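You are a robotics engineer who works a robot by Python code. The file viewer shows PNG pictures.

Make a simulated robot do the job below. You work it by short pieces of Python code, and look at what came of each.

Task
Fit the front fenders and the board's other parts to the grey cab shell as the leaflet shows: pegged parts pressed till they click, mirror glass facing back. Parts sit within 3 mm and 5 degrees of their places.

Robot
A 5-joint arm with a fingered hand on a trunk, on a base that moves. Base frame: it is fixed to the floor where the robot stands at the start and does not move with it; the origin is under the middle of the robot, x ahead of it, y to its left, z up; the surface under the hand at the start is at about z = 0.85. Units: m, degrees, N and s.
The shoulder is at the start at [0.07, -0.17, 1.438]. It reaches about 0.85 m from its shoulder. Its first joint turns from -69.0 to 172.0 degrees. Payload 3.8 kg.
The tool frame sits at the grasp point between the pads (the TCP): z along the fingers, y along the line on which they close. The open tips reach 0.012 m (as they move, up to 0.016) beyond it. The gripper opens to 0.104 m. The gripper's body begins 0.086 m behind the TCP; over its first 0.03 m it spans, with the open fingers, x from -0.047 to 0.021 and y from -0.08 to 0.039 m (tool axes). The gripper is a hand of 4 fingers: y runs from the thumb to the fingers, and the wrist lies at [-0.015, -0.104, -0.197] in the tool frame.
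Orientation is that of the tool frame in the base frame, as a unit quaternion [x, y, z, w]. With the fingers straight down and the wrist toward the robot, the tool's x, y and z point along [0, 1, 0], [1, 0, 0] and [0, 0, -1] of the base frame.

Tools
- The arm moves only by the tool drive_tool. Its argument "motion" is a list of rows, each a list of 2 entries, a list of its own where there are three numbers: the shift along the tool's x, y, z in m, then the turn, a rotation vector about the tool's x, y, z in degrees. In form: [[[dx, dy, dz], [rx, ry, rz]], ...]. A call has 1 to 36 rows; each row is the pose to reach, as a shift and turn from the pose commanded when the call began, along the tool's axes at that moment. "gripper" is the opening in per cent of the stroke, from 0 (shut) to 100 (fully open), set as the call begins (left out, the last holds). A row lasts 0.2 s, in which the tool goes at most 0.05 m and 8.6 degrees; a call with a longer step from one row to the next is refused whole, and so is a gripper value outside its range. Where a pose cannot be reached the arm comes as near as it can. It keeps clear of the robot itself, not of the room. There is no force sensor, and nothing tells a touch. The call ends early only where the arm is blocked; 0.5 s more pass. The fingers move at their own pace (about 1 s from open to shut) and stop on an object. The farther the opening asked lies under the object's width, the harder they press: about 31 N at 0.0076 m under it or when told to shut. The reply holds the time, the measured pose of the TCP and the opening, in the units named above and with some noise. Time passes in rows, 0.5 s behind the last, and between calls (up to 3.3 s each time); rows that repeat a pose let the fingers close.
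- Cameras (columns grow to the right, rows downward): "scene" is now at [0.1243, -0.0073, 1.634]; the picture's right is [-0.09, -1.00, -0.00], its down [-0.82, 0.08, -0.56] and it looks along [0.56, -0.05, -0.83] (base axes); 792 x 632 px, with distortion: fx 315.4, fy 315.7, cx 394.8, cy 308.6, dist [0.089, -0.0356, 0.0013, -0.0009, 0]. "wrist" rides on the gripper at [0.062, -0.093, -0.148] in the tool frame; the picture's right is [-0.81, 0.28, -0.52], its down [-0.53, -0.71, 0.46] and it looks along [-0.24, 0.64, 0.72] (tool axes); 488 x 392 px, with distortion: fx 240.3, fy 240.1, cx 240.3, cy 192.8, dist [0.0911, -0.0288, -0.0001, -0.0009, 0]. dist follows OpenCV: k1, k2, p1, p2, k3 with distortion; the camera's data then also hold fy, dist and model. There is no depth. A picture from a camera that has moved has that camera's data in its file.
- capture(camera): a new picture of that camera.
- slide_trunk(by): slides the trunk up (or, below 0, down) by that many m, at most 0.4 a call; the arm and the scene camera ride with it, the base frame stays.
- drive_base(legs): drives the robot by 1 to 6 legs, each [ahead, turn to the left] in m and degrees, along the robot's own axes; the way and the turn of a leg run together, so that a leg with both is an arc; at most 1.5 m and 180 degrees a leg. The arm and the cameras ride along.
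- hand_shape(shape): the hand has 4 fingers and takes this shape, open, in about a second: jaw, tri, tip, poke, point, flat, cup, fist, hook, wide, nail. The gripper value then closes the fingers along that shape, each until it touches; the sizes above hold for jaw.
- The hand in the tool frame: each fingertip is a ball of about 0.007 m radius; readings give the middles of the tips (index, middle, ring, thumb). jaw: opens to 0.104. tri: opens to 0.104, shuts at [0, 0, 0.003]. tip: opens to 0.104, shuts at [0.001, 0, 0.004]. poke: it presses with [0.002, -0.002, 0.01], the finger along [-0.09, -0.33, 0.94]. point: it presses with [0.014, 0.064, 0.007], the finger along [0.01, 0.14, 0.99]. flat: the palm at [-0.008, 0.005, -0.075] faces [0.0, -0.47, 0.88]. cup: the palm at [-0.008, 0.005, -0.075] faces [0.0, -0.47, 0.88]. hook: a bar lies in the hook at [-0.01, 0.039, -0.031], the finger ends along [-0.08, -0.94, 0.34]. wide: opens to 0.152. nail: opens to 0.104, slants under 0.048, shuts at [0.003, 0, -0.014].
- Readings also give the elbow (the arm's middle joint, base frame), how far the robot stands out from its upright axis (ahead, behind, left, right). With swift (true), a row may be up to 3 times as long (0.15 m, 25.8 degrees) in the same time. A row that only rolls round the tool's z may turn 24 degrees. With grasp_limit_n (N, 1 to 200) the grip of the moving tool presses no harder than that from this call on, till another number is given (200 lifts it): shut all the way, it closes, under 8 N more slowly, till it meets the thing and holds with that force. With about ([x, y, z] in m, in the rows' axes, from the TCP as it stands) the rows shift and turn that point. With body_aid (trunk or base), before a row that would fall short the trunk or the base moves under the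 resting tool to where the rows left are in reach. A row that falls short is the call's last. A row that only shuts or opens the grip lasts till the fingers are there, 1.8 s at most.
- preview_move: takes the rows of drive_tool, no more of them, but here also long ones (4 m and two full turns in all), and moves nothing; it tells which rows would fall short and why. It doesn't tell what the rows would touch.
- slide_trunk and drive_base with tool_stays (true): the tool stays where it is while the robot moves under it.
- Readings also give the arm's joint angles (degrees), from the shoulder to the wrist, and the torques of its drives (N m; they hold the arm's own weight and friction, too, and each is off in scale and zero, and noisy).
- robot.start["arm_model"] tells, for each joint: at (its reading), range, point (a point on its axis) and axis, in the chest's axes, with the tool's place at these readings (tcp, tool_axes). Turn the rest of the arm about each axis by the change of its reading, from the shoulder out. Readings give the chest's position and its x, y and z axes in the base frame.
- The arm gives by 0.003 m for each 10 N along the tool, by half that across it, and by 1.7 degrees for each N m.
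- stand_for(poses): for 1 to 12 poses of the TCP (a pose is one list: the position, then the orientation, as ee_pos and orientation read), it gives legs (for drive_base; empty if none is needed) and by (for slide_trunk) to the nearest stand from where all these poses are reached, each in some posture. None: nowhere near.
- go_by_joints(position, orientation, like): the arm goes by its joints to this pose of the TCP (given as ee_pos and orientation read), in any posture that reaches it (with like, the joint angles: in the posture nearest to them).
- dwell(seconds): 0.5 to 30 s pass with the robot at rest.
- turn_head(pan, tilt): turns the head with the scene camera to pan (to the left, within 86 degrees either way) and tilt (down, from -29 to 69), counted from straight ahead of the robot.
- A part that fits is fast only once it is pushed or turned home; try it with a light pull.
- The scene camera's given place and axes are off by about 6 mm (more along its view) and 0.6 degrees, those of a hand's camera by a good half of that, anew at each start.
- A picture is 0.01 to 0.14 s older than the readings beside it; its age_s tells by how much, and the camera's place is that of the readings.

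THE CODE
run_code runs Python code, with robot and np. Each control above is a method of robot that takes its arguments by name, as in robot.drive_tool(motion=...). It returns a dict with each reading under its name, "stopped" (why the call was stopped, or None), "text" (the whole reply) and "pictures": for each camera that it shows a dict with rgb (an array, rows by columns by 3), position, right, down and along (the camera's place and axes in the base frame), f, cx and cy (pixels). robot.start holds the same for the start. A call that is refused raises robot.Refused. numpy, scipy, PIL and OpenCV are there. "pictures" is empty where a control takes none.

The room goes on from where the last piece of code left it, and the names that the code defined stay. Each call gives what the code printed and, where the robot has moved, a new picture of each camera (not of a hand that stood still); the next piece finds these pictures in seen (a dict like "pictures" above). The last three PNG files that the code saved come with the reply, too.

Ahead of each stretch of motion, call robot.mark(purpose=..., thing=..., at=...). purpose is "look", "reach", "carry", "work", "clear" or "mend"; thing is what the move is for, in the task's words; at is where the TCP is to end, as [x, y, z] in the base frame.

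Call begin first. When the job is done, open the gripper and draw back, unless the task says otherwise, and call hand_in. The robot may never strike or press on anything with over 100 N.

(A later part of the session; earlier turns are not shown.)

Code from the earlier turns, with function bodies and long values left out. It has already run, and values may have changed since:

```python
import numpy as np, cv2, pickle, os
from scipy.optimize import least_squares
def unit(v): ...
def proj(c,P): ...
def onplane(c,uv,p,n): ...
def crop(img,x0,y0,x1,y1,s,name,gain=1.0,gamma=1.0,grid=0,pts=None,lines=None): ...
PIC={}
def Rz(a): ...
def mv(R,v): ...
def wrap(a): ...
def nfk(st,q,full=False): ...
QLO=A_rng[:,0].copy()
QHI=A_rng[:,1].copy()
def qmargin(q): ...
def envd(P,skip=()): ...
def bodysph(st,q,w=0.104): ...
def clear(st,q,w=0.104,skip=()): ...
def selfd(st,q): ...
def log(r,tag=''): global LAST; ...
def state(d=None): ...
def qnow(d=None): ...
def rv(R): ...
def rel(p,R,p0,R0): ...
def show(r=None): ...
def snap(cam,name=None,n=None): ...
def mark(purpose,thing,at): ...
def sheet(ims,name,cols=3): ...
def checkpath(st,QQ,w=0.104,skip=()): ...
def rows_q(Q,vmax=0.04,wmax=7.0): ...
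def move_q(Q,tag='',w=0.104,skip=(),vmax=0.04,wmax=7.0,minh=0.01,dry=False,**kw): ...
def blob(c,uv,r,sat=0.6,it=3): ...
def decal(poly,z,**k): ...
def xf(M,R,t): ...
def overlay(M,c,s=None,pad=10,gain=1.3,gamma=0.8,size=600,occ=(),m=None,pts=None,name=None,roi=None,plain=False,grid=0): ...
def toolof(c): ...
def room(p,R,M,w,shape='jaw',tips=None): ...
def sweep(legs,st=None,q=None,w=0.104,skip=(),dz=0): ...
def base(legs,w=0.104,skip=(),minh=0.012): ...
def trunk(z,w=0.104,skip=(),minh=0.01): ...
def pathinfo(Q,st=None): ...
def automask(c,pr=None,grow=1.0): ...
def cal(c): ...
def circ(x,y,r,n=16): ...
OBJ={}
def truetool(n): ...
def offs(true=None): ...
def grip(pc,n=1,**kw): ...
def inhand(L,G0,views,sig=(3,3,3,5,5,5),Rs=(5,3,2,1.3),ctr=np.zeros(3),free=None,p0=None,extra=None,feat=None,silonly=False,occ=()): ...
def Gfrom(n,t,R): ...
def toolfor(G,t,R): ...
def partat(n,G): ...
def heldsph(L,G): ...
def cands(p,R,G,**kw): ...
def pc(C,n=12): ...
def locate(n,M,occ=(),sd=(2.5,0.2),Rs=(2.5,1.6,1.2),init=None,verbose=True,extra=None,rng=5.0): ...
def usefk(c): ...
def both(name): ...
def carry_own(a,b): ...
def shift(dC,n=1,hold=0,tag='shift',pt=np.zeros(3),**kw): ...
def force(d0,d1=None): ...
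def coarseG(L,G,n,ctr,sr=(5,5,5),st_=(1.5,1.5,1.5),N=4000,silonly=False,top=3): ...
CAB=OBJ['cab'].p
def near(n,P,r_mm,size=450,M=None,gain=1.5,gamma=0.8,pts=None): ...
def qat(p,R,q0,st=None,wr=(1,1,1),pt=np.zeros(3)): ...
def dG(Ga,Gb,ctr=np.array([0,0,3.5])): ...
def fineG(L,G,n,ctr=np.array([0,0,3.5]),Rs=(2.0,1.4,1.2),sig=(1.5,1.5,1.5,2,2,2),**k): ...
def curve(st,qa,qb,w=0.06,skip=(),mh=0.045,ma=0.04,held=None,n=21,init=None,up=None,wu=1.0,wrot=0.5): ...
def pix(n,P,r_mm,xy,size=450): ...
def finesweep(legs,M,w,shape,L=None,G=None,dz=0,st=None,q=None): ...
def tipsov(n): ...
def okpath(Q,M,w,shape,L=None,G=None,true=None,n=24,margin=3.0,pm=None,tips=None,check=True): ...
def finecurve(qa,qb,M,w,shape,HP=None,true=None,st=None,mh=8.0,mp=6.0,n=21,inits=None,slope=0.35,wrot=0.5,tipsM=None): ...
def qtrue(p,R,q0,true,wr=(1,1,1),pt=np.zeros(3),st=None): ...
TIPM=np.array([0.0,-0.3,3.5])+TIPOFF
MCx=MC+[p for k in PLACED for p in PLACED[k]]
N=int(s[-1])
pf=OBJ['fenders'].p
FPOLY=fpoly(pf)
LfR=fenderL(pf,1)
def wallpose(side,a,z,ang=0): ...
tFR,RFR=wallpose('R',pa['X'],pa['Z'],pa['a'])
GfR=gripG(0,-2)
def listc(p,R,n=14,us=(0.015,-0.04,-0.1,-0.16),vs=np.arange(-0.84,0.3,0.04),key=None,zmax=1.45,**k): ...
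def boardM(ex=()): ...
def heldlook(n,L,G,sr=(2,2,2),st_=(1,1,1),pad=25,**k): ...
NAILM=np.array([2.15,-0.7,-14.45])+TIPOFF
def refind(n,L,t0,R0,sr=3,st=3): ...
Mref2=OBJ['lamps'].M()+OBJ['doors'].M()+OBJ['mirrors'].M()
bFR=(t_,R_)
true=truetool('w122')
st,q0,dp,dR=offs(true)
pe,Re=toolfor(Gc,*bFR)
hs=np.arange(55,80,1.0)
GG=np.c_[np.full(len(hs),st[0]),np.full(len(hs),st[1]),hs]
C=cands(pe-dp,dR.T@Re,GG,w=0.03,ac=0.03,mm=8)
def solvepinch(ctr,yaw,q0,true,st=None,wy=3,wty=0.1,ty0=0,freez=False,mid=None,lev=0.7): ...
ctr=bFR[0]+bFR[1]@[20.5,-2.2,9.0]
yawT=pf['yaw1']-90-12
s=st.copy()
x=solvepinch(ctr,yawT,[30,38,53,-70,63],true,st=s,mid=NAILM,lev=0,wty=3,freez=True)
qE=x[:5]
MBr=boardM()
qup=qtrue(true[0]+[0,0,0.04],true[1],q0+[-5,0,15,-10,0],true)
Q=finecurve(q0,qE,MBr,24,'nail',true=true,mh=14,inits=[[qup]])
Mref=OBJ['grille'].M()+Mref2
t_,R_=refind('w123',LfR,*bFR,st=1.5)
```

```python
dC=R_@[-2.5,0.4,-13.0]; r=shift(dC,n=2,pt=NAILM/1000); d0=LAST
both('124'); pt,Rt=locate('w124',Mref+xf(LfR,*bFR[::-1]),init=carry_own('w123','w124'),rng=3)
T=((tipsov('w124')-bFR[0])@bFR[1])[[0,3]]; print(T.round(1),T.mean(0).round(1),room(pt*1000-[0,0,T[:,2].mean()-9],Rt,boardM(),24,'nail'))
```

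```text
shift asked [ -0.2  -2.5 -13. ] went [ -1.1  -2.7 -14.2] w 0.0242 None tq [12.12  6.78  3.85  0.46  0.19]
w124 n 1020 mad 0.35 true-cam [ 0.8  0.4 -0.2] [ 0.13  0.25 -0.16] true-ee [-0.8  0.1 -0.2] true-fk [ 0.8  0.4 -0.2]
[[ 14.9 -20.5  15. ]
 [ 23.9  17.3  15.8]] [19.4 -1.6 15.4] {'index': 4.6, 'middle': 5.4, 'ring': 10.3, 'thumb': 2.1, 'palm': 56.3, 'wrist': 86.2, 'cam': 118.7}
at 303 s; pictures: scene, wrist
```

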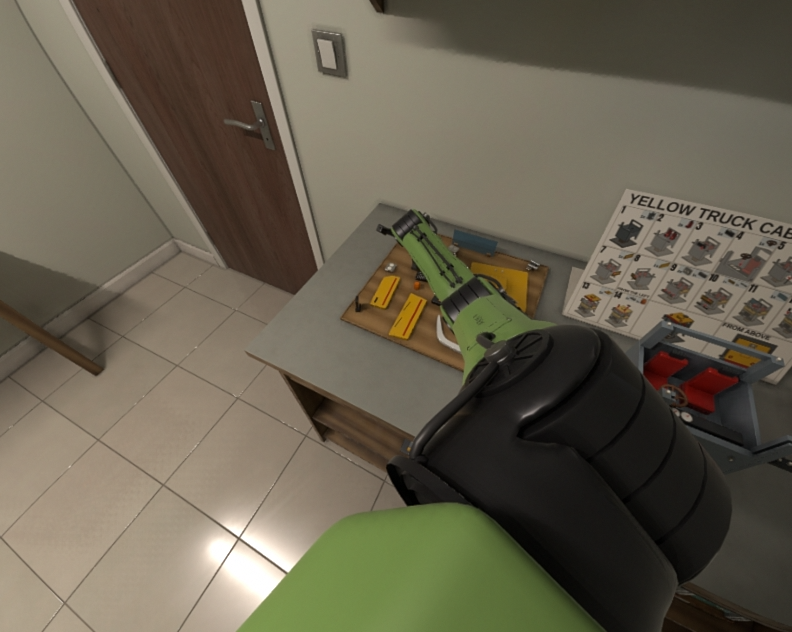

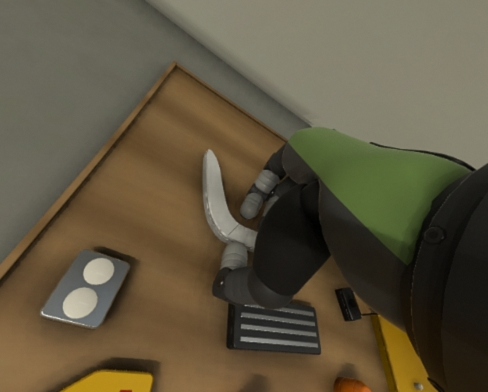

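```python
r=log(robot.slide_trunk(by=-0.007),'trunk'); print(r['fingertips'],force(d0))
both('125'); pt,Rt=locate('w125',Mref+xf(LfR,*bFR[::-1]),init=carry_own('w124','w125'),rng=3)
T=((tipsov('w125')-bFR[0])@bFR[1])[[0,3]]; print(T.round(1),T.mean(0).round(1))
overlay(Mref+xf(LfR,*bFR[::-1]),'w125',roi=(150,130,340,365),size=900,gain=1.4,name='/workdir/a.png');
```

```text
[[0.0023, 0.0188, -0.0145], [-0.0093, -0.0042, -0.0474], [-0.0251, -0.0067, -0.0551], [0.0034, -0.0201, -0.015]] [ 0.4  0.2 -0.9]
w125 n 1038 mad 0.37 true-cam [-0.5 -0.4  0.1] [ 0.04  0.26 -0.19] true-ee [-0.6 -0.1 -1.4] true-fk [-0.5 -0.4  0.1]
[[ 14.9 -20.7   9.1]
 [ 23.8  17.2  10. ]] [19.3 -1.8  9.5]
at 304 s; pictures: scene, wrist, a.png
```

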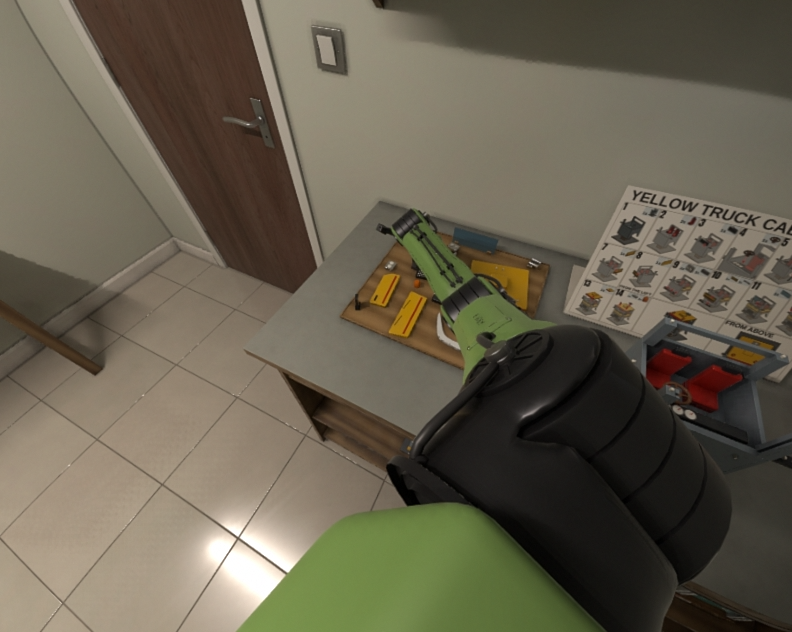

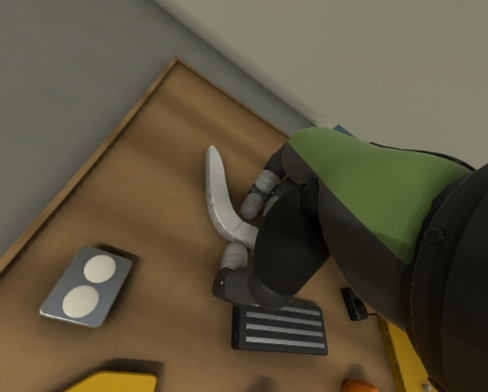

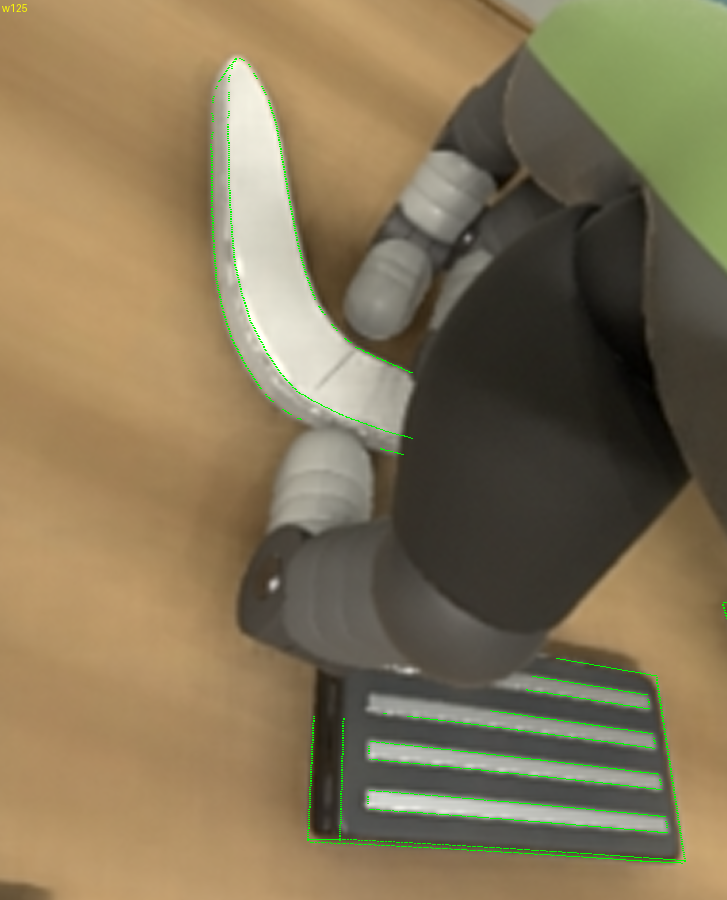

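```python
r=grip(0,n=2,grasp_limit_n=5); print(force(d0))
both('126'); pt,Rt=locate('w126',Mref,init=carry_own('w125','w126'),rng=2)
G0=Gfrom('w126',*bFR); G1=heldlook('126',LfR,G0,sr=(1,1,3),st_=(2,2,0.7))
mark('carry','right fender',toolfor(GfR,tFR,RFR)[0])
r=log(robot.slide_trunk(by=0.016),'trunk'); print(r['fingertips'],r['gripper_width'],force(d0))
both('127'); PIC['w127']['own']=carry_own('w126','w127')
G2=heldlook('127',LfR,G1)
sheet([crop(PIC[n],190,135,290,305,5,None,gain=1.4,gamma=0.8) for n in ('w125','w126','w127')],'/workdir/b.png',3)
```

```text
grip None 0.0128 [[0.0032, 0.0131, -0.0136], [-0.0093, -0.0042, -0.0474], [-0.0251, -0.0067, -0.0551], [0.0026, -0.0156, -0.0148]]
[ 0. -0. -2.]
w126 n 944 mad 0.29 true-cam [-0.8 -0.6  0.5] [0.35 0.47 0.04] true-ee [-0.8  0.1 -1. ] true-fk [-0.8 -0.6  0.5]
tx=-0.33(0.27) ty=0.13(0.67) tz=-0.15(0.83) rx=-0.20(0.55) ry=-0.67(0.50) rz=0.11(0.37)
   w126:n153/0.14
   change in hand: at ctr [-0.1 -0.4 -0.2] deg [-0.6 -0.5 -0.8]
tips in part frame [[16.8, -15.7, 8.7], [7.7, 3.3, 42.7], [22.4, 12.5, 10.5]] tilt in hand [ -1.1  -1.  -12.4]
[[0.0031, 0.0122, -0.0135], [-0.0093, -0.0041, -0.0557], [-0.025, -0.0064, -0.0629], [0.0029, -0.014, -0.0144]] 0.0103 [-0.9 -0.4  2.2]
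tx=-0.05(0.28) ty=-0.12(0.64) tz=0.67(0.84) rx=2.15(0.49) ry=0.51(0.51) rz=0.72(0.34)
   w127:n146/0.13
   change in hand: at ctr [-0.4  0.3  0.9] deg [ 3.3 -0.2  1.7]
tips in part frame [[17.9, -13.4, 10.3], [8.2, 6.5, 51.6], [22.5, 12.4, 10.2]] tilt in hand [  2.1  -0.9 -10.6]
at 306 s; pictures: scene, wrist, a.png, b.png
```

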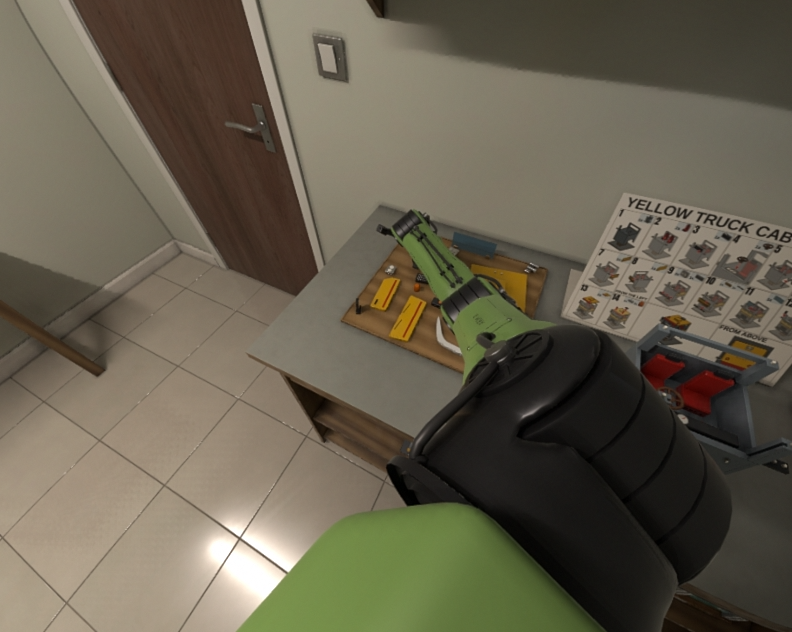

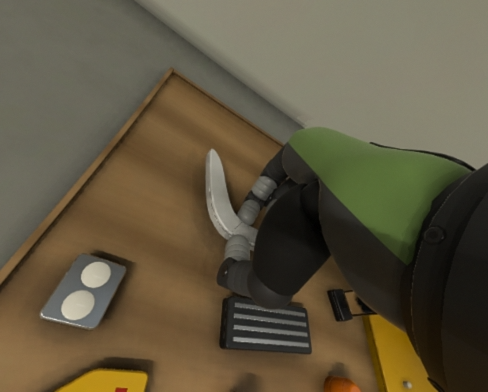

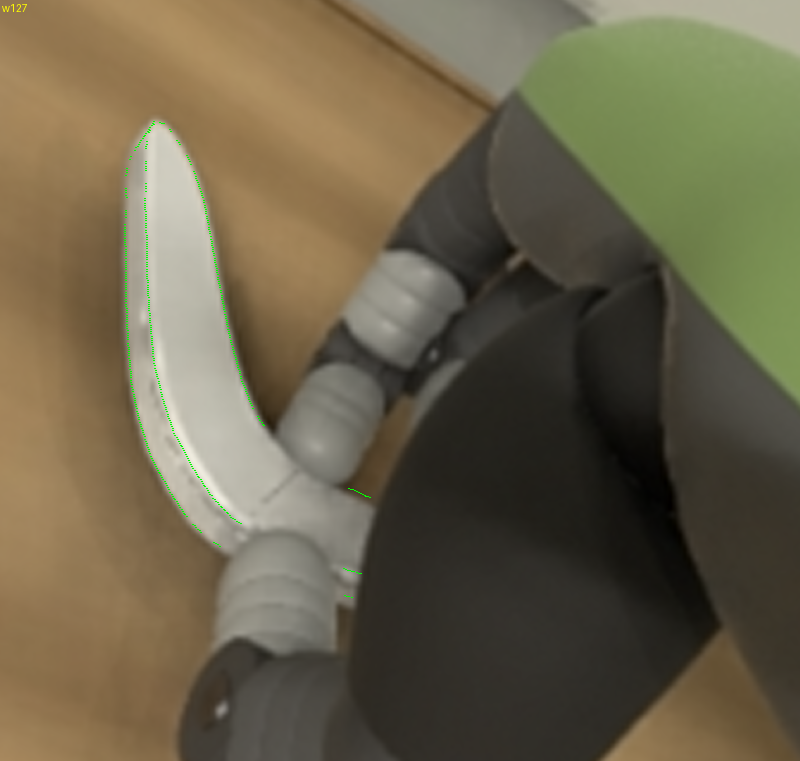

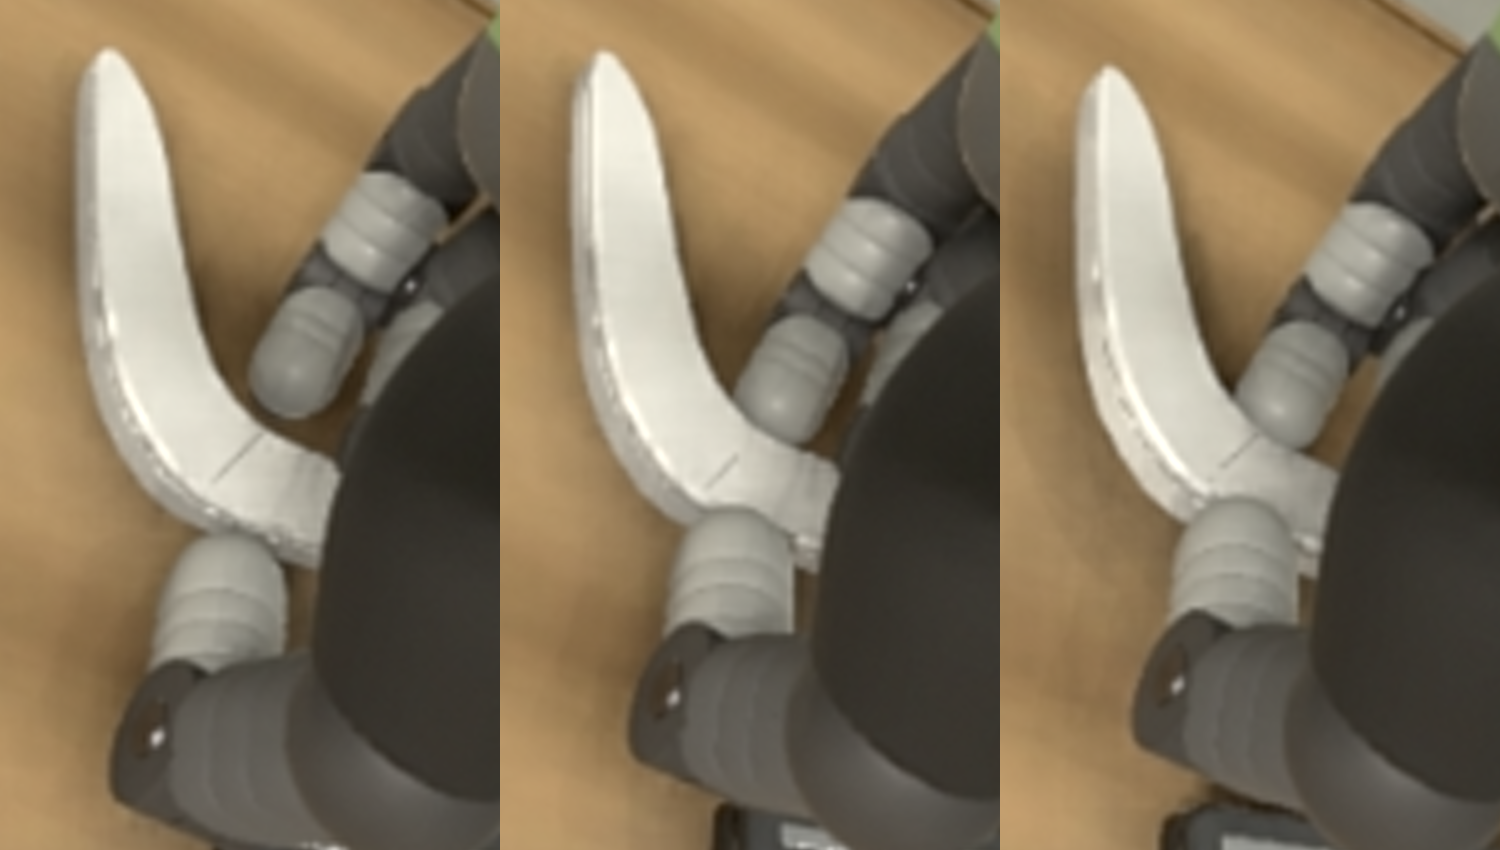

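```python
both('128'); PIC['w128']['own']=PIC['w127']['own'].copy()
G3=fineG(LfR,G2,'w128')
sheet([crop(PIC[n],190,135,290,305,5,None,gain=1.4,gamma=0.8) for n in ('w127','w128')]+[near('s128',partat('w128',G3)[0],90,850)],'/workdir/a.png',3)
```

```text
tx=0.00(0.26) ty=0.05(0.58) tz=0.09(0.75) rx=0.01(0.46) ry=0.08(0.50) rz=-0.02(0.32)
   w128:n146/0.13
   change in hand: at ctr [0.  0.1 0.1] deg [ 0.   0.1 -0. ]
at 306 s; pictures: none, as the robot has not moved
```

```python
Gf=G3; st=state()
pP,RP_=toolfor(Gf,tFR,RFR); print(pP,room(pP*1000,RP_,MCx,11,'nail',LAST['fingertips']),room(pP*1000,RP_,MCx,24,'nail'))
hs=np.arange(-25,100,1.0); GG=np.c_[np.full(len(hs),st[0]),np.full(len(hs),st[1]),hs]
C=cands(pP,RP_,GG,w=0.03,ac=0.03,mm=8); pc(C[C[:,3]<1.47],30)
print('others'); _=listc(pP,RP_,n=10)
c=cal('s128'); print(Rz(st[2]).T@(c['position']-st[[0,1,3]]),Rz(st[2]).T@c['along'])
```

```text
[ 0.5143 -0.6652  0.9718] {'index': 4.3, 'middle': 12.0, 'ring': 20.8, 'thumb': 2.0, 'palm': 63.1, 'wrist': 91.4, 'cam': 130.7} {'index': 8.8, 'middle': 12.0, 'ring': 20.8, 'thumb': 1.5, 'palm': 63.1, 'wrist': 91.4, 'cam': 130.7}
  u 0.02 v -0.36 h   5 z 0.997 q [ -29.  125.   72.   92. -101.] sens [-2.7 -0.1 -0.3] arm 0.078
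  u 0.02 v -0.36 h   5 z 1.067 q [ -37.  123.   74.   85. -108.] sens [-3.  -0.1  0.3] arm 0.085
  u 0.02 v -0.36 h   6 z 0.949 q [-24. 126.  68.  97. -97.] sens [-2.5 -0.1 -0.6] arm 0.072
  u 0.02 v -0.36 h   6 z 1.111 q [ -42.  121.   74.   81. -112.] sens [-3.3  0.   0.8] arm 0.089
  u 0.02 v -0.36 h   7 z 0.921 q [-22. 126.  66. 101. -94.] sens [-2.4 -0.1 -0.8] arm 0.069
  u 0.02 v -0.36 h   7 z 1.137 q [ -45.  119.   74.   80. -114.] sens [-3.5  0.1  1.1] arm 0.091
  u 0.02 v -0.36 h   8 z 0.898 q [-20. 127.  63. 103. -92.] sens [-2.3 -0.1 -0.9] arm 0.067
  u 0.02 v -0.36 h   8 z 1.157 q [ -47.  118.   74.   78. -116.] sens [-3.6  0.2  1.4] arm 0.092
  u 0.02 v -0.36 h   9 z 0.879 q [-18. 127.  61. 106. -90.] sens [-2.2 -0.  -1. ] arm 0.065
  u 0.02 v -0.36 h   9 z 1.173 q [ -49.  116.   73.   77. -118.] sens [-3.8  0.3  1.7] arm 0.093
  u 0.02 v -0.36 h  10 z 1.187 q [ -50.  115.   73.   77. -119.] sens [-4.   0.4  2. ] arm 0.094
  u 0.02 v -0.36 h  11 z 1.200 q [ -52.  114.   72.   76. -120.] sens [-4.2  0.5  2.3] arm 0.095
  u 0.02 v -0.36 h  12 z 1.211 q [ -53.  112.   71.   76. -121.] sens [-4.4  0.6  2.6] arm 0.095
  u 0.02 v -0.36 h  13 z 1.221 q [ -54.  111.   71.   75. -122.] sens [-4.6  0.8  3. ] arm 0.095
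  u 0.02 v -0.36 h  14 z 1.230 q [ -55.  110.   70.   75. -123.] sens [-4.9  0.9  3.3] arm 0.095
  u 0.02 v -0.36 h  15 z 1.239 q [ -56.  108.   70.   75. -124.] sens [-5.2  1.1  3.7] arm 0.095
  u 0.02 v -0.36 h  16 z 1.246 q [ -57.  107.   69.   75. -125.] sens [-5.5  1.3  4.2] arm 0.095
  u 0.02 v -0.36 h  17 z 1.254 q [ -57.  106.   68.   75. -125.] sens [-5.9  1.5  4.7] arm 0.095
others
  u 0.01 v -0.44 h  12 z 0.851 q [ -7. 128.  75.  96. -79.] sens [-1.9 -0.7 -1.2] arm 0.084
  u -0.04 v -0.60 h  25 z 0.856 q [ -3. 129.  86.  77. -67.] sens [-1.8 -1.5 -1.2] arm 0.074
  u -0.16 v -0.80 h  48 z 0.855 q [-13. 129.  67.  73. -60.] sens [-2.1 -1.7 -0.9] arm 0.065
  u -0.10 v -0.84 h  45 z 0.907 q [-10. 131.  91.  53. -60.] sens [-1.5 -2.4 -0.6] arm 0.095
  u 0.01 v -0.76 h  35 z 0.860 q [  7. 134. 109.  54. -53.] sens [-0.8 -2.7 -1.3] arm 0.042
  u -0.04 v -0.40 h  12 z 1.008 q [-30. 123.  68.  89. -98.] sens [-3.1 -0.1 -0.1] arm 0.086
  u 0.01 v -0.44 h   8 z 1.106 q [ -36.  123.   90.   68. -106.] sens [-3.2 -0.9  0.7] arm 0.104
  u 0.01 v -0.64 h  20 z 0.972 q [ -9. 128. 112.  52. -75.] sens [-2.2 -2.9 -0.7] arm 0.104
  u 0.01 v -0.84 h  40 z 0.960 q [ -5. 132. 120.  31. -58.] sens [-0.7 -3.8 -0.6] arm 0.072
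  u -0.16 v -0.56 h  35 z 0.876 q [-20. 123.  48.  98. -77.] sens [-3.7 -0.3 -1.3] arm 0.083
[ 0.1021 -0.0611  0.1887] [ 0.4291 -0.4404 -0.7886]
at 306 s; pictures: none, as the robot has not moved
```

```python
def backlook(G,pts,qa,qb,st=None,cam='s128',N=400000,top=8,wd=0.004,seed=0,L=None):
    st=state() if st is None else st; c=dict(cal(cam)); s0=state(PIC[cam]['read']); dR=Rz(st[2]-s0[2])
    c['position']=st[[0,1,3]]+dR@(c['position']-s0[[0,1,3]])
    for k in ('right','down','along'): c[k]=dR@c[k]
    rng=np.random.default_rng(seed); Q=rng.uniform(QLO+8,QHI-8,size=(N,5)); qa=np.array(qa,float); qb=np.array(qb,float)
    def score(Q):
        S=np.broadcast_to(st,(len(Q),4)); p,R=nfk(S,Q); nb=-mv(R,G[1][:,2]); P=p+mv(R,(G[0]+G[1]@np.mean(pts,0))/1000); v=c['position']-P; d=np.linalg.norm(v,axis=1); cs=(v*nb).sum(1)/d
        uv=proj(c,P); ok=(-(v@c['along'])>0.55*d)&(uv[:,0]>70)&(uv[:,0]<720)&(uv[:,1]>60)&(uv[:,1]<570)&(cs>0.3)
        res=np.where(ok,(-(v@c['along']))/0.3154/np.maximum(cs,0.05),99); det=np.linalg.norm(Q-qa,axis=1)+np.linalg.norm(Q-qb,axis=1)-np.linalg.norm(qa-qb)
        i=np.nonzero(res<6)[0]; sc=np.full(len(Q),1e3)
        if len(i):
            hp,hr,ap,ar=bodysph(S[i],Q[i],0.03); h,a=envd(hp)-hr,envd(ap)-ar; sd=selfd(S[i],Q[i])
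            w=ap-P[i,None]; u=(v[i]/d[i,None])[:,None]; t=np.clip((w*u).sum(-1),0,d[i,None]); occ=(np.linalg.norm(w-t[...,None]*u,axis=-1)-ar-0.035).min(1)
            good=(h.min(1)>0.09)&(a.min(1)>0.05)&(sd>0.09)&(occ>0)&(qmargin(Q[i])>8); sc[i[good]]=(res+wd*det)[i[good]]
        return sc,res,det,cs,d,uv,P
    sc=score(Q)[0]
    for it in range(4):
        B=Q[np.argsort(sc)[:200]]; Q=np.r_[B,B[rng.integers(200,size=20000)]+rng.normal(size=(20000,5))*8/(it+1)]; sc=score(Q)[0]
    sc,res,det,cs,d,uv,P=score(Q); i=sc.argmin(); print('q',Q[i].round(0),'mm/px %.2f detour %.0f cos %.2f dist %.2f'%(res[i],det[i],cs[i],d[i]),uv[i].round(0),P[i].round(2)); return Q[i]
HOL=np.array([[14,-1,0],[-31,-5,0.]]); qF=np.array([-38,122,74,84,-109.])
for wd in (0.003,0.01,0.03): qL=backlook(Gf,HOL,qnow(),qF,wd=wd)
```

```text
q [ 42.  87. 131.  63. -90.] mm/px 0.32 detour 77 cos 0.97 dist 0.12 [335.  67.] [ 0.2  -0.21  1.48]
q [ 40.  90. 131.  63. -73.] mm/px 0.38 detour 67 cos 0.86 dist 0.13 [299.  61.] [ 0.21 -0.2   1.48]
q [ 10. 109.  99.  89. -89.] mm/px 1.01 detour 40 cos 0.79 dist 0.32 [360.  61.] [ 0.37 -0.12  1.43]
at 306 s; pictures: none, as the robot has not moved
```

```python
qL=backlook(Gf,HOL,qnow(),qF,wd=0.02)
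true=truetool('w128'); q0=qnow(); st=state(); HS=heldsph(LfR,Gf)
qup=qtrue(true[0]+[-0.01,0,0.07],true[1],q0,true); print(qup.round(0))
Q=[0.5*(q0+qup)]+curve(st,qup,qL,0.03,held=HS,mh=0.06)[3::4]; Q=[Q[0],qup]+Q[2:]; pathinfo(Q)
okpath(Q,boardM(('fenders',))+MCx,11,'nail',LfR,Gf,true,margin=8,n=40)
move_q(Q,w=0.02,skip=('parts',),dry=True,vmax=0.035,wmax=6)
```

```text
q [ 36.  85. 129.  66. -66.] mm/px 0.45 detour 63 cos 0.83 dist 0.15 [302.  61.] [ 0.22 -0.19  1.47]
[ 28.  41.  66. -83.  63.]
path len 0.96 direct 0.794 via [0.68 0.05 1.05] [0.51 0.11 1.25] [ 0.31 -0.01  1.43]
room {'thumb': (13.8, 0.0), 'part': (8.0, 0.0)} qm 14.7
51 rows {'hand': 0.002, 'at': 0.0, 'arm': 0.042, 'self': 0.094, 'qm': 14.7} would fall short: row 35 (row 35: the arm can't take that pose from this posture; short by 0.022 m and 355.0 degrees; another posture of the arm reaches the last pose; with body_aid the robot looks for a place from which the rows are in reach)
at 306 s; pictures: scene, wrist
```

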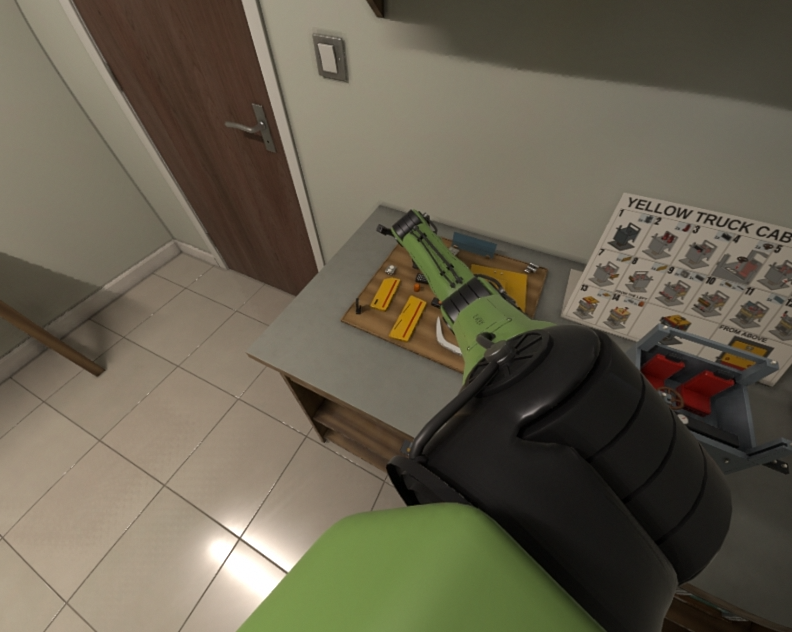

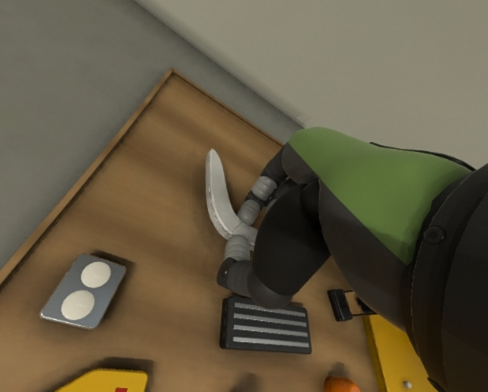

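```python
code='''
def chunks(base,Pp,Rp):
    p0,R0=base; i=0
    while i<len(Pp):
        j=i+1
        while j<len(Pp) and j-i<36 and np.linalg.norm(rv(R0.T@Rp[j]))<168: j+=1
        yield [rel(p,R,p0,R0) for p,R in zip(Pp[i:j],Rp[i:j])]
        i=j; p0,R0=Pp[i-1],Rp[i-1]
def run_rows(base,Pp,Rp,tag='',**kw):
    for rows in chunks(base,Pp,Rp):
        r=log(robot.drive_tool(motion=rows,**kw),tag)
        if r['stopped'] or 'short' in r['text']: print('!!',r['stopped'],[l for l in r['text'].split('\\n') if 'short' in l]); return r
    return r
def move_q(Q,tag='',w=0.104,skip=(),vmax=0.04,wmax=7.0,minh=0.01,dry=False,**kw):
    base,Pp,Rp,QQ=rows_q(Q,vmax,wmax); ck=checkpath(state(),QQ,w,skip); ch=list(chunks(base,Pp,Rp))
    pv=robot.preview_move(motion=ch[0])['text'].split('\\n')[0]
    print([len(c) for c in ch],'rows',ck,pv)
    if dry: return
    assert ck['hand']>minh and ck['arm']>0.015 and 'every row' in pv
    r=run_rows(base,Pp,Rp,tag,**kw); show(); return r
'''
open('/workdir/lib32.py','w').write(code); exec(code)
qL=np.array([16,103,108,83,-84.]); p,R=nfk(st,qL); c=cal('s128'); P=p+R@(Gf[0]+Gf[1]@HOL.mean(0))/1000; v=c['position']-P; print(np.linalg.norm(v),unit(v)@(-R@Gf[1][:,2]),proj(c,(p*1000+(Gf[0]+np.c_[FPOLY,np.zeros(N)]@Gf[1].T)@R.T)/1000)[[0,15,29,45]].round(0))
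Q=[0.5*(q0+qup),qup]+curve(st,qup,qL,0.03,held=HS,mh=0.06)[7::4]; pathinfo(Q)
okpath(Q,boardM(('fenders',))+MCx,11,'nail',LfR,Gf,true,margin=7,n=40)
move_q(Q,w=0.02,skip=('parts','table'),dry=True,vmax=0.04,wmax=7)
```

```text
0.2746266092911409 0.8054216411223346 [[367. 207.]
 [315.  62.]
 [257. 111.]
 [316.  33.]]
path len 0.824 direct 0.688 via [0.72 0.04 1.03] [0.6 0.1 1.2] [0.42 0.01 1.36]
room {'thumb': (13.8, 0.0), 'part': (8.0, 0.0)} qm 31.9
[27, 17] rows {'hand': 0.141, 'at': 0.92, 'arm': 0.04, 'self': 0.19, 'qm': 31.9} every row is in reach
at 306 s; pictures: scene, wrist
```

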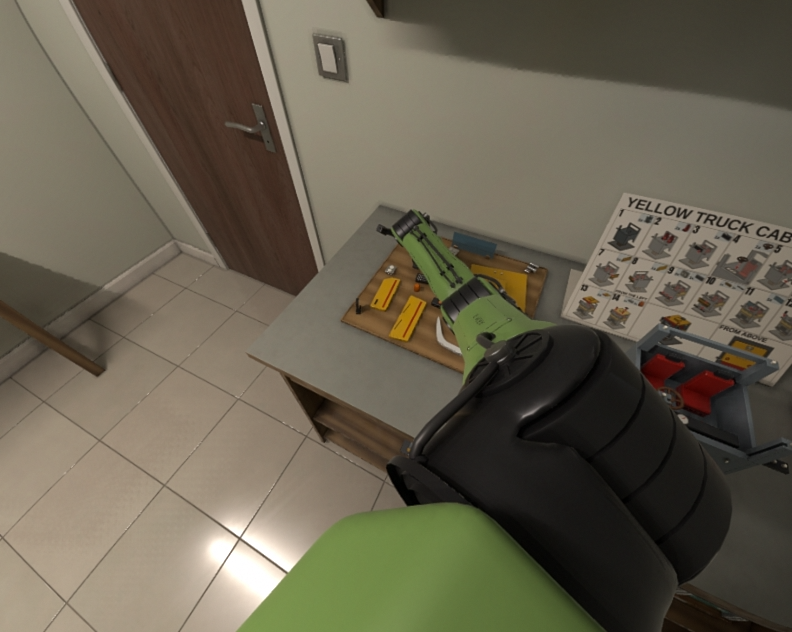

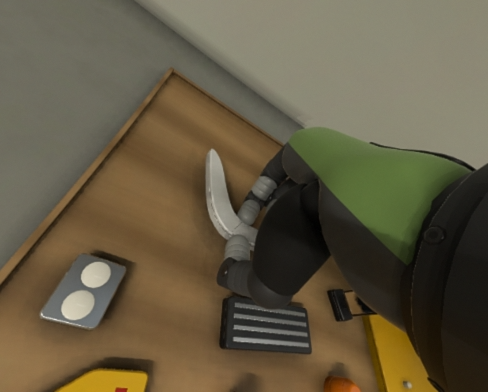

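```python
r=grip(0,n=2,grasp_limit_n=9)
both('129'); PIC['w129']['own']=PIC['w127']['own'].copy()
G4=heldlook('129',LfR,Gf)
```

```text
grip None 0.01 [[0.0037, 0.0123, -0.0126], [-0.0092, -0.0034, -0.0579], [-0.0248, -0.0039, -0.0654], [0.0029, -0.014, -0.0144]]
tx=0.39(0.29) ty=-0.36(0.68) tz=-0.81(0.85) rx=0.63(0.54) ry=0.49(0.55) rz=-0.12(0.38)
   w129:n149/0.17
   change in hand: at ctr [ 0.9 -0.9 -0.5] deg [ 0.6  1.2 -2. ]
tips in part frame [[17.3, -14.3, 9.0], [8.7, 5.9, 53.6], [22.4, 11.6, 9.6]] tilt in hand [  2.6   0.4 -12.7]
at 307 s; pictures: scene, wrist, a.png
```

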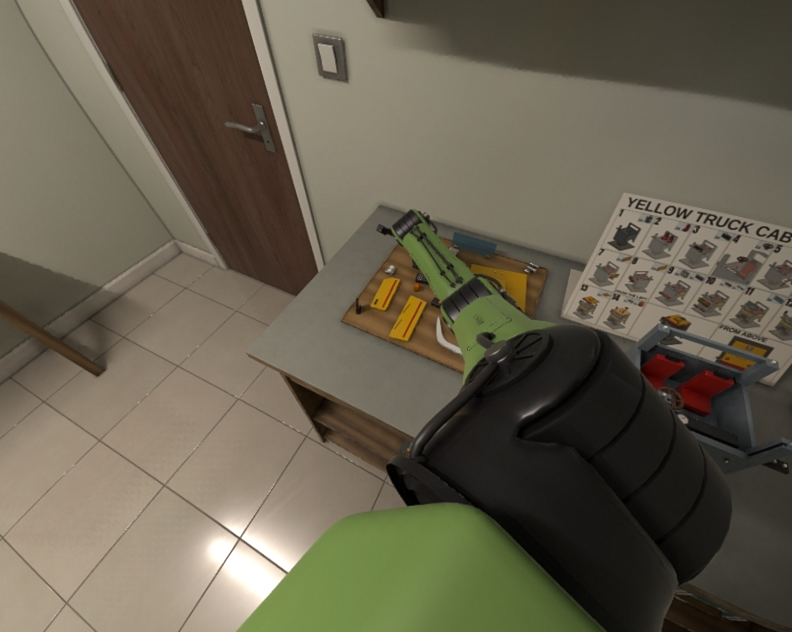

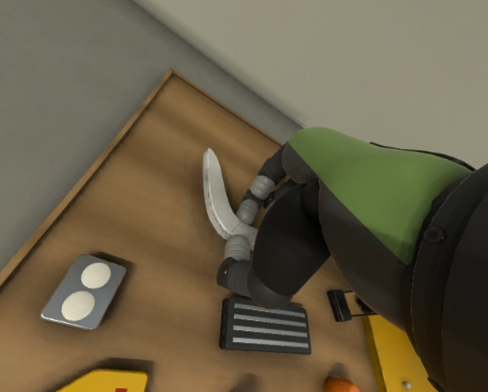

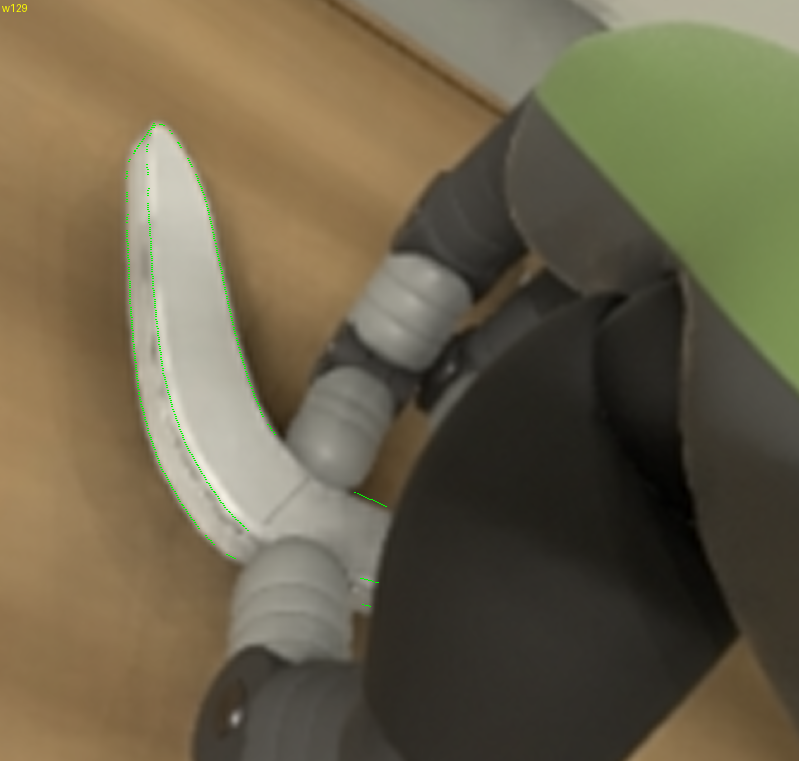

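```python
Gf=G4
r=move_q(Q,'carry fender R',w=0.02,skip=('parts','table'),vmax=0.04,wmax=7); print(r['fingertips'])
w=snap('wrist','w130'); usefk(w); automask(w); s=snap('scene','s130',n=10); automask(s,toolof(w)); PIC['w130']['own']=np.zeros(6)
G5=heldlook('130',LfR,Gf)
t_,R_=partat('w130',G5); near('s130',t_+R_@[-5,-28,0],80,900,gain=1.1).save('/workdir/b.png')
```

```text
[27, 17] rows {'hand': 0.141, 'at': 0.92, 'arm': 0.04, 'self': 0.19, 'qm': 31.9} every row is in reach
t 316.8 stop None | st [ 0.0161 -0.358  72.0333  1.3224] q [ 15.8 103.  107.9  83.  -84.2] 
  tcp [ 0.3293 -0.1104  1.4455] y [-0.3458  0.1751 -0.9218] z [-0.9266  0.0908  0.3649] w 0.0094 nail
[[0.0042, 0.0103, -0.0137], [-0.0092, -0.0034, -0.0579], [-0.0248, -0.0039, -0.0654], [0.0032, -0.0148, -0.015]]
tx=0.23(0.27) ty=-1.61(0.69) tz=-1.34(0.92) rx=1.18(0.51) ry=-0.48(0.50) rz=1.05(0.38)
   w130:n148/0.21
   change in hand: at ctr [ 0.6 -1.9 -0.5] deg [ 0.2 -0.3  3.3]
tips in part frame [[18.0, -13.9, 9.7], [7.3, 3.9, 53.1], [21.1, 11.0, 9.7]] tilt in hand [ 2.8  0.2 -9.4]
at 317 s; pictures: scene, wrist, a.png, b.png
```

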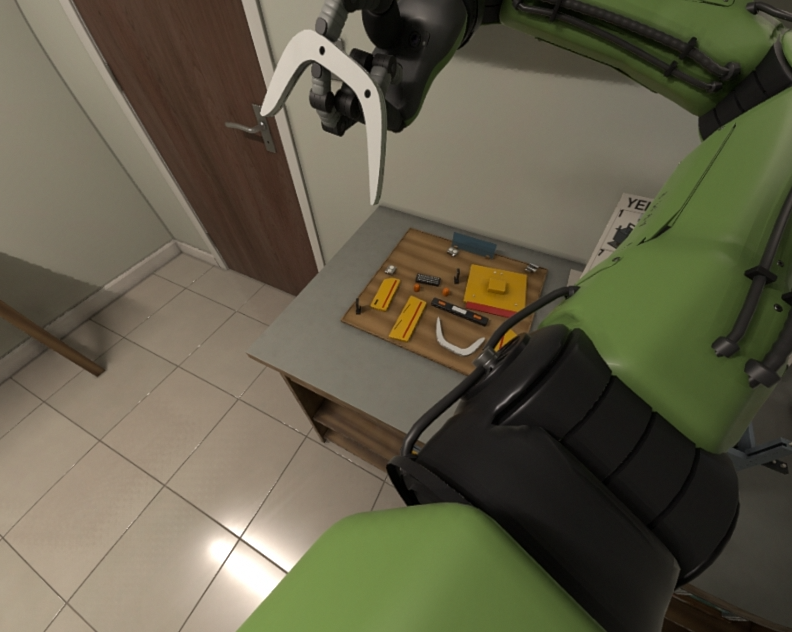

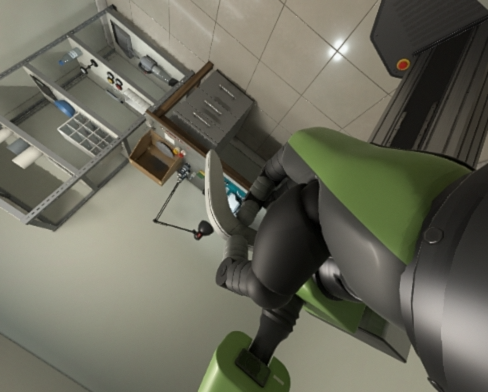

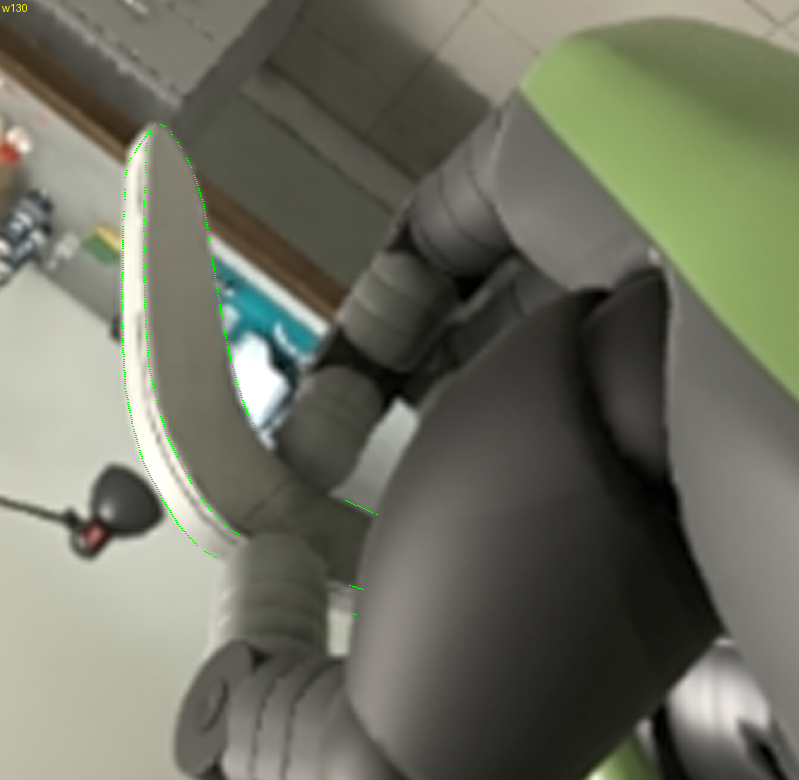

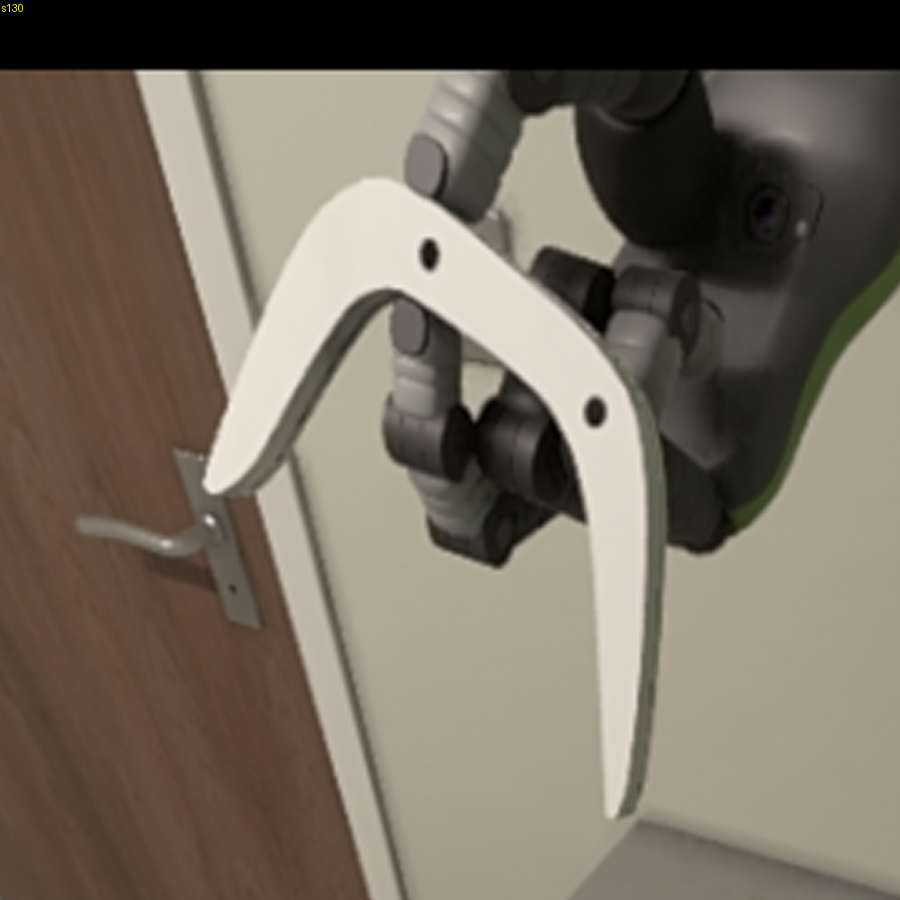

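```python
def backdecal(x,y,r):
    d=decal(circ(x,y,r),-0.02); d['N1']=-d['N1']; d['N2']=-d['N2']; return d
PIC['s130']['mask'][:]=False; PIC['s130']['own']=np.zeros(6)
c4=np.array([0,0,4.])
Gs=coarseG(LfR,G5,'s130',c4,sr=(2,2,2),st_=(3,3,3)); Gs=inhand(LfR,Gs,['s130'],ctr=c4,sig=(4,4,4,4,4,4),Rs=(2.5,1.6,1.2)); dG(G5,Gs)
t_,R_=partat('w130',Gs); c=cal('s130'); H=[]
for xy in ((430,253),(595,411)):
    uv=pix('s130',partat('w130',G5)[0]+partat('w130',G5)[1]@[-5,-28,0],80,xy,900); b=blob(c,uv,5.2); P=(onplane(c,b[0],t_/1000,R_[:,2])[0]*1000-t_)@R_; H.append(P[:2]); print(b,P.round(2))
H=np.array(H); print('spacing',np.linalg.norm(H[0]-H[1]),'pegs',np.hypot(CAB['f1x']-CAB['f2x'],CAB['f1z']-CAB['f2z']))
Lh=lambda p: LfR+[backdecal(p['x1'],p['y1'],p['r']),backdecal(p['x2'],p['y2'],p['r'])]
Gs2=inhand(Lh,Gs,['s130'],ctr=c4,sig=(4,4,4,4,4,4),Rs=(1.5,1.2),free=dict(x1=1,y1=1,x2=1,y2=1,r=1),p0=dict(x1=H[0,0],y1=H[0,1],x2=H[1,0],y2=H[1,1],r=2.4)); ph=inhand.p
overlay(inhand.Ms[0],'s130',size=900,gain=1.0,name='/workdir/a.png');
```

```text
tx=-0.86(0.24) ty=-0.42(0.04) tz=1.06(0.33) rx=0.42(0.16) ry=0.86(0.10) rz=0.35(0.12)
   s130:n540/0.18
   change in hand: at ctr [-2.1  1.5 -1.1] deg [1.9 0.3 1.1]
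(array([321.6372,  50.1347]), np.float32(309.2544), np.float32(3.5715606)) [14.9  -1.81 -0.  ]
(array([367.0725,  93.2728]), np.float32(296.3118), np.float32(3.7496507)) [-29.4   -6.49   0.  ]
spacing 44.55015874090557 pegs 44.90575574008073
tx=0.00(0.24) ty=-0.00(0.04) tz=0.00(0.32) rx=0.00(0.17) ry=0.00(0.10) rz=0.00(0.12) x1=14.92(0.15) y1=-1.85(0.11) x2=-29.38(0.16) y2=-6.49(0.13) r=2.58(0.06)
   s130:n571/0.17
at 317 s; pictures: a.png
```

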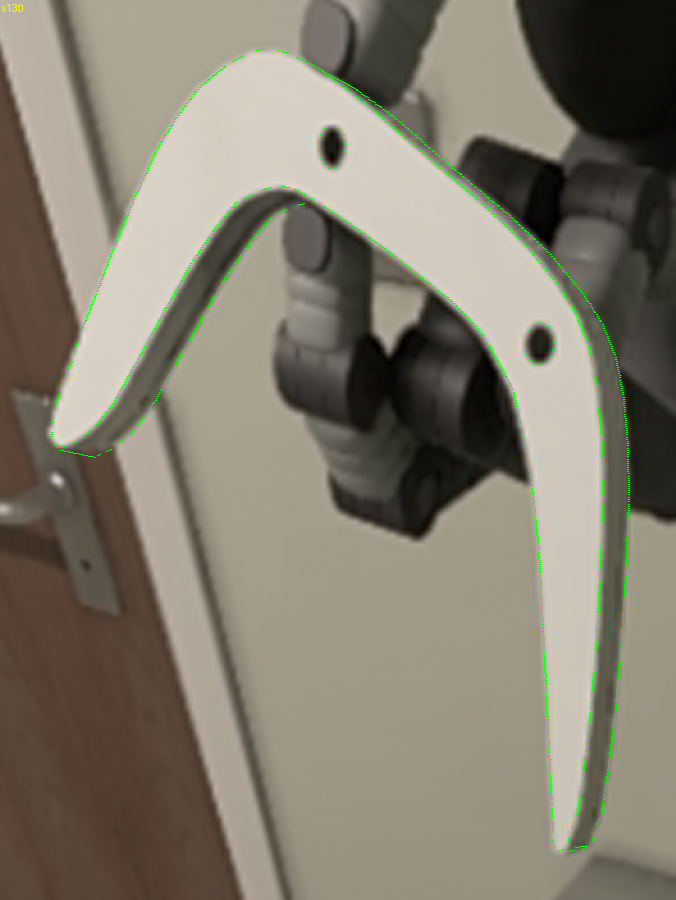

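```python
HF=np.array([[ph['x1'],ph['y1']],[ph['x2'],ph['y2']]])
def holepose(side,H,pegs):
    """place of a part whose holes H (part x,y) meet the pegs (cab x or y, z)"""
    sg={'R':1,'L':-1,'F':-1}[side]; P=np.array(pegs,float)*[sg,1]; a=np.degrees(np.arctan2(*(P[0]-P[1])[::-1])-np.arctan2(*(H[0]-H[1])[::-1])); a=wrap(a)
    o=P.mean(0)-Rz(a)[:2,:2]@H.mean(0); print('origin',(o*[sg,1]).round(2),'angle %.2f'%a); return wallpose(side,o[0]*sg,o[1],a)
PGF=np.array([[92.65,971.6],[48.2,966.9]])
tFR,RFR=holepose('R',HF,PGF); Gf=G5
pP,RP_=toolfor(Gf,tFR,RFR); st=state()
C=cands(pP,RP_,np.c_[np.full(40,st[0]),np.full(40,st[1]),np.arange(0,10,0.25)],w=0.03,ac=0.03,mm=8); C=C[(C[:,3]>1.03)&(C[:,3]<1.15)]; pc(C)
r_=C[np.argmin(np.abs(C[:,3]-1.08))]; sP=r_[:4].copy(); qP=r_[4:9]
qpre,e=qat(pP+RFR[:,2]*0.045,RP_,qP,sP); print(qpre.round(1),e.round(1))
Q=curve(st,qnow(),qpre,0.03,held=heldsph(LfR,Gf),mh=0.06)[3::4]; pathinfo(Q)
move_q(Q,w=0.02,dry=True)
print(sweep([[0,sP[2]-st[2]]],q=qpre,w=0.02,skip=('cab',),dz=sP[3]-st[3])); finesweep([[0,sP[2]-st[2]]],MCx,11,'nail',LfR,Gf,dz=sP[3]-st[3],q=qpre)
```

```text
origin [ 77.65 973.43] angle 0.05
  u 0.02 v -0.36 h   4 z 1.056 q [ -36.  124.   74.   85. -109.] sens [-2.9 -0.1  0.2] arm 0.083
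  u 0.02 v -0.36 h   5 z 1.075 q [ -38.  124.   75.   84. -110.] sens [-3.  -0.1  0.4] arm 0.085
  u 0.02 v -0.36 h   5 z 1.088 q [ -40.  123.   75.   83. -112.] sens [-3.1 -0.1  0.5] arm 0.086
  u 0.02 v -0.36 h   5 z 1.098 q [ -41.  123.   75.   82. -112.] sens [-3.1 -0.   0.6] arm 0.087
  u 0.02 v -0.36 h   6 z 1.107 q [ -42.  122.   75.   81. -113.] sens [-3.2 -0.   0.7] arm 0.087
  u 0.02 v -0.36 h   6 z 1.115 q [ -43.  122.   75.   80. -114.] sens [-3.2  0.   0.8] arm 0.088
  u 0.02 v -0.36 h   6 z 1.122 q [ -43.  121.   75.   80. -115.] sens [-3.3  0.   0.9] arm 0.089
  u 0.02 v -0.36 h   6 z 1.128 q [ -44.  121.   75.   80. -115.] sens [-3.3  0.   1. ] arm 0.089
  u 0.02 v -0.36 h   6 z 1.134 q [ -45.  120.   75.   79. -116.] sens [-3.4  0.1  1. ] arm 0.090
  u 0.02 v -0.36 h   7 z 1.140 q [ -45.  120.   75.   79. -116.] sens [-3.4  0.1  1.1] arm 0.090
  u 0.02 v -0.36 h   7 z 1.145 q [ -46.  120.   75.   78. -117.] sens [-3.4  0.1  1.2] arm 0.091
[ -42.2  122.5   64.4   91.3 -113.8] [-0.5  0.4 -0.2]
path len 0.284 direct 0.283 via [ 0.39 -0.08  1.38] [ 0.45 -0.05  1.31] [ 0.49 -0.04  1.27]
[10] rows {'hand': 0.093, 'at': 0.6, 'arm': 0.065, 'self': 0.191, 'qm': 23.4} every row is in reach
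{'hand': 0.078, 'arm': 0.059, 'umax': 0.016, 'end': array([ 0.0161, -0.358 ,  4.75  ,  1.0751])}
fine sweep {'part': 16.2, 'hand': 41.0}
at 317 s; pictures: scene, wrist
```

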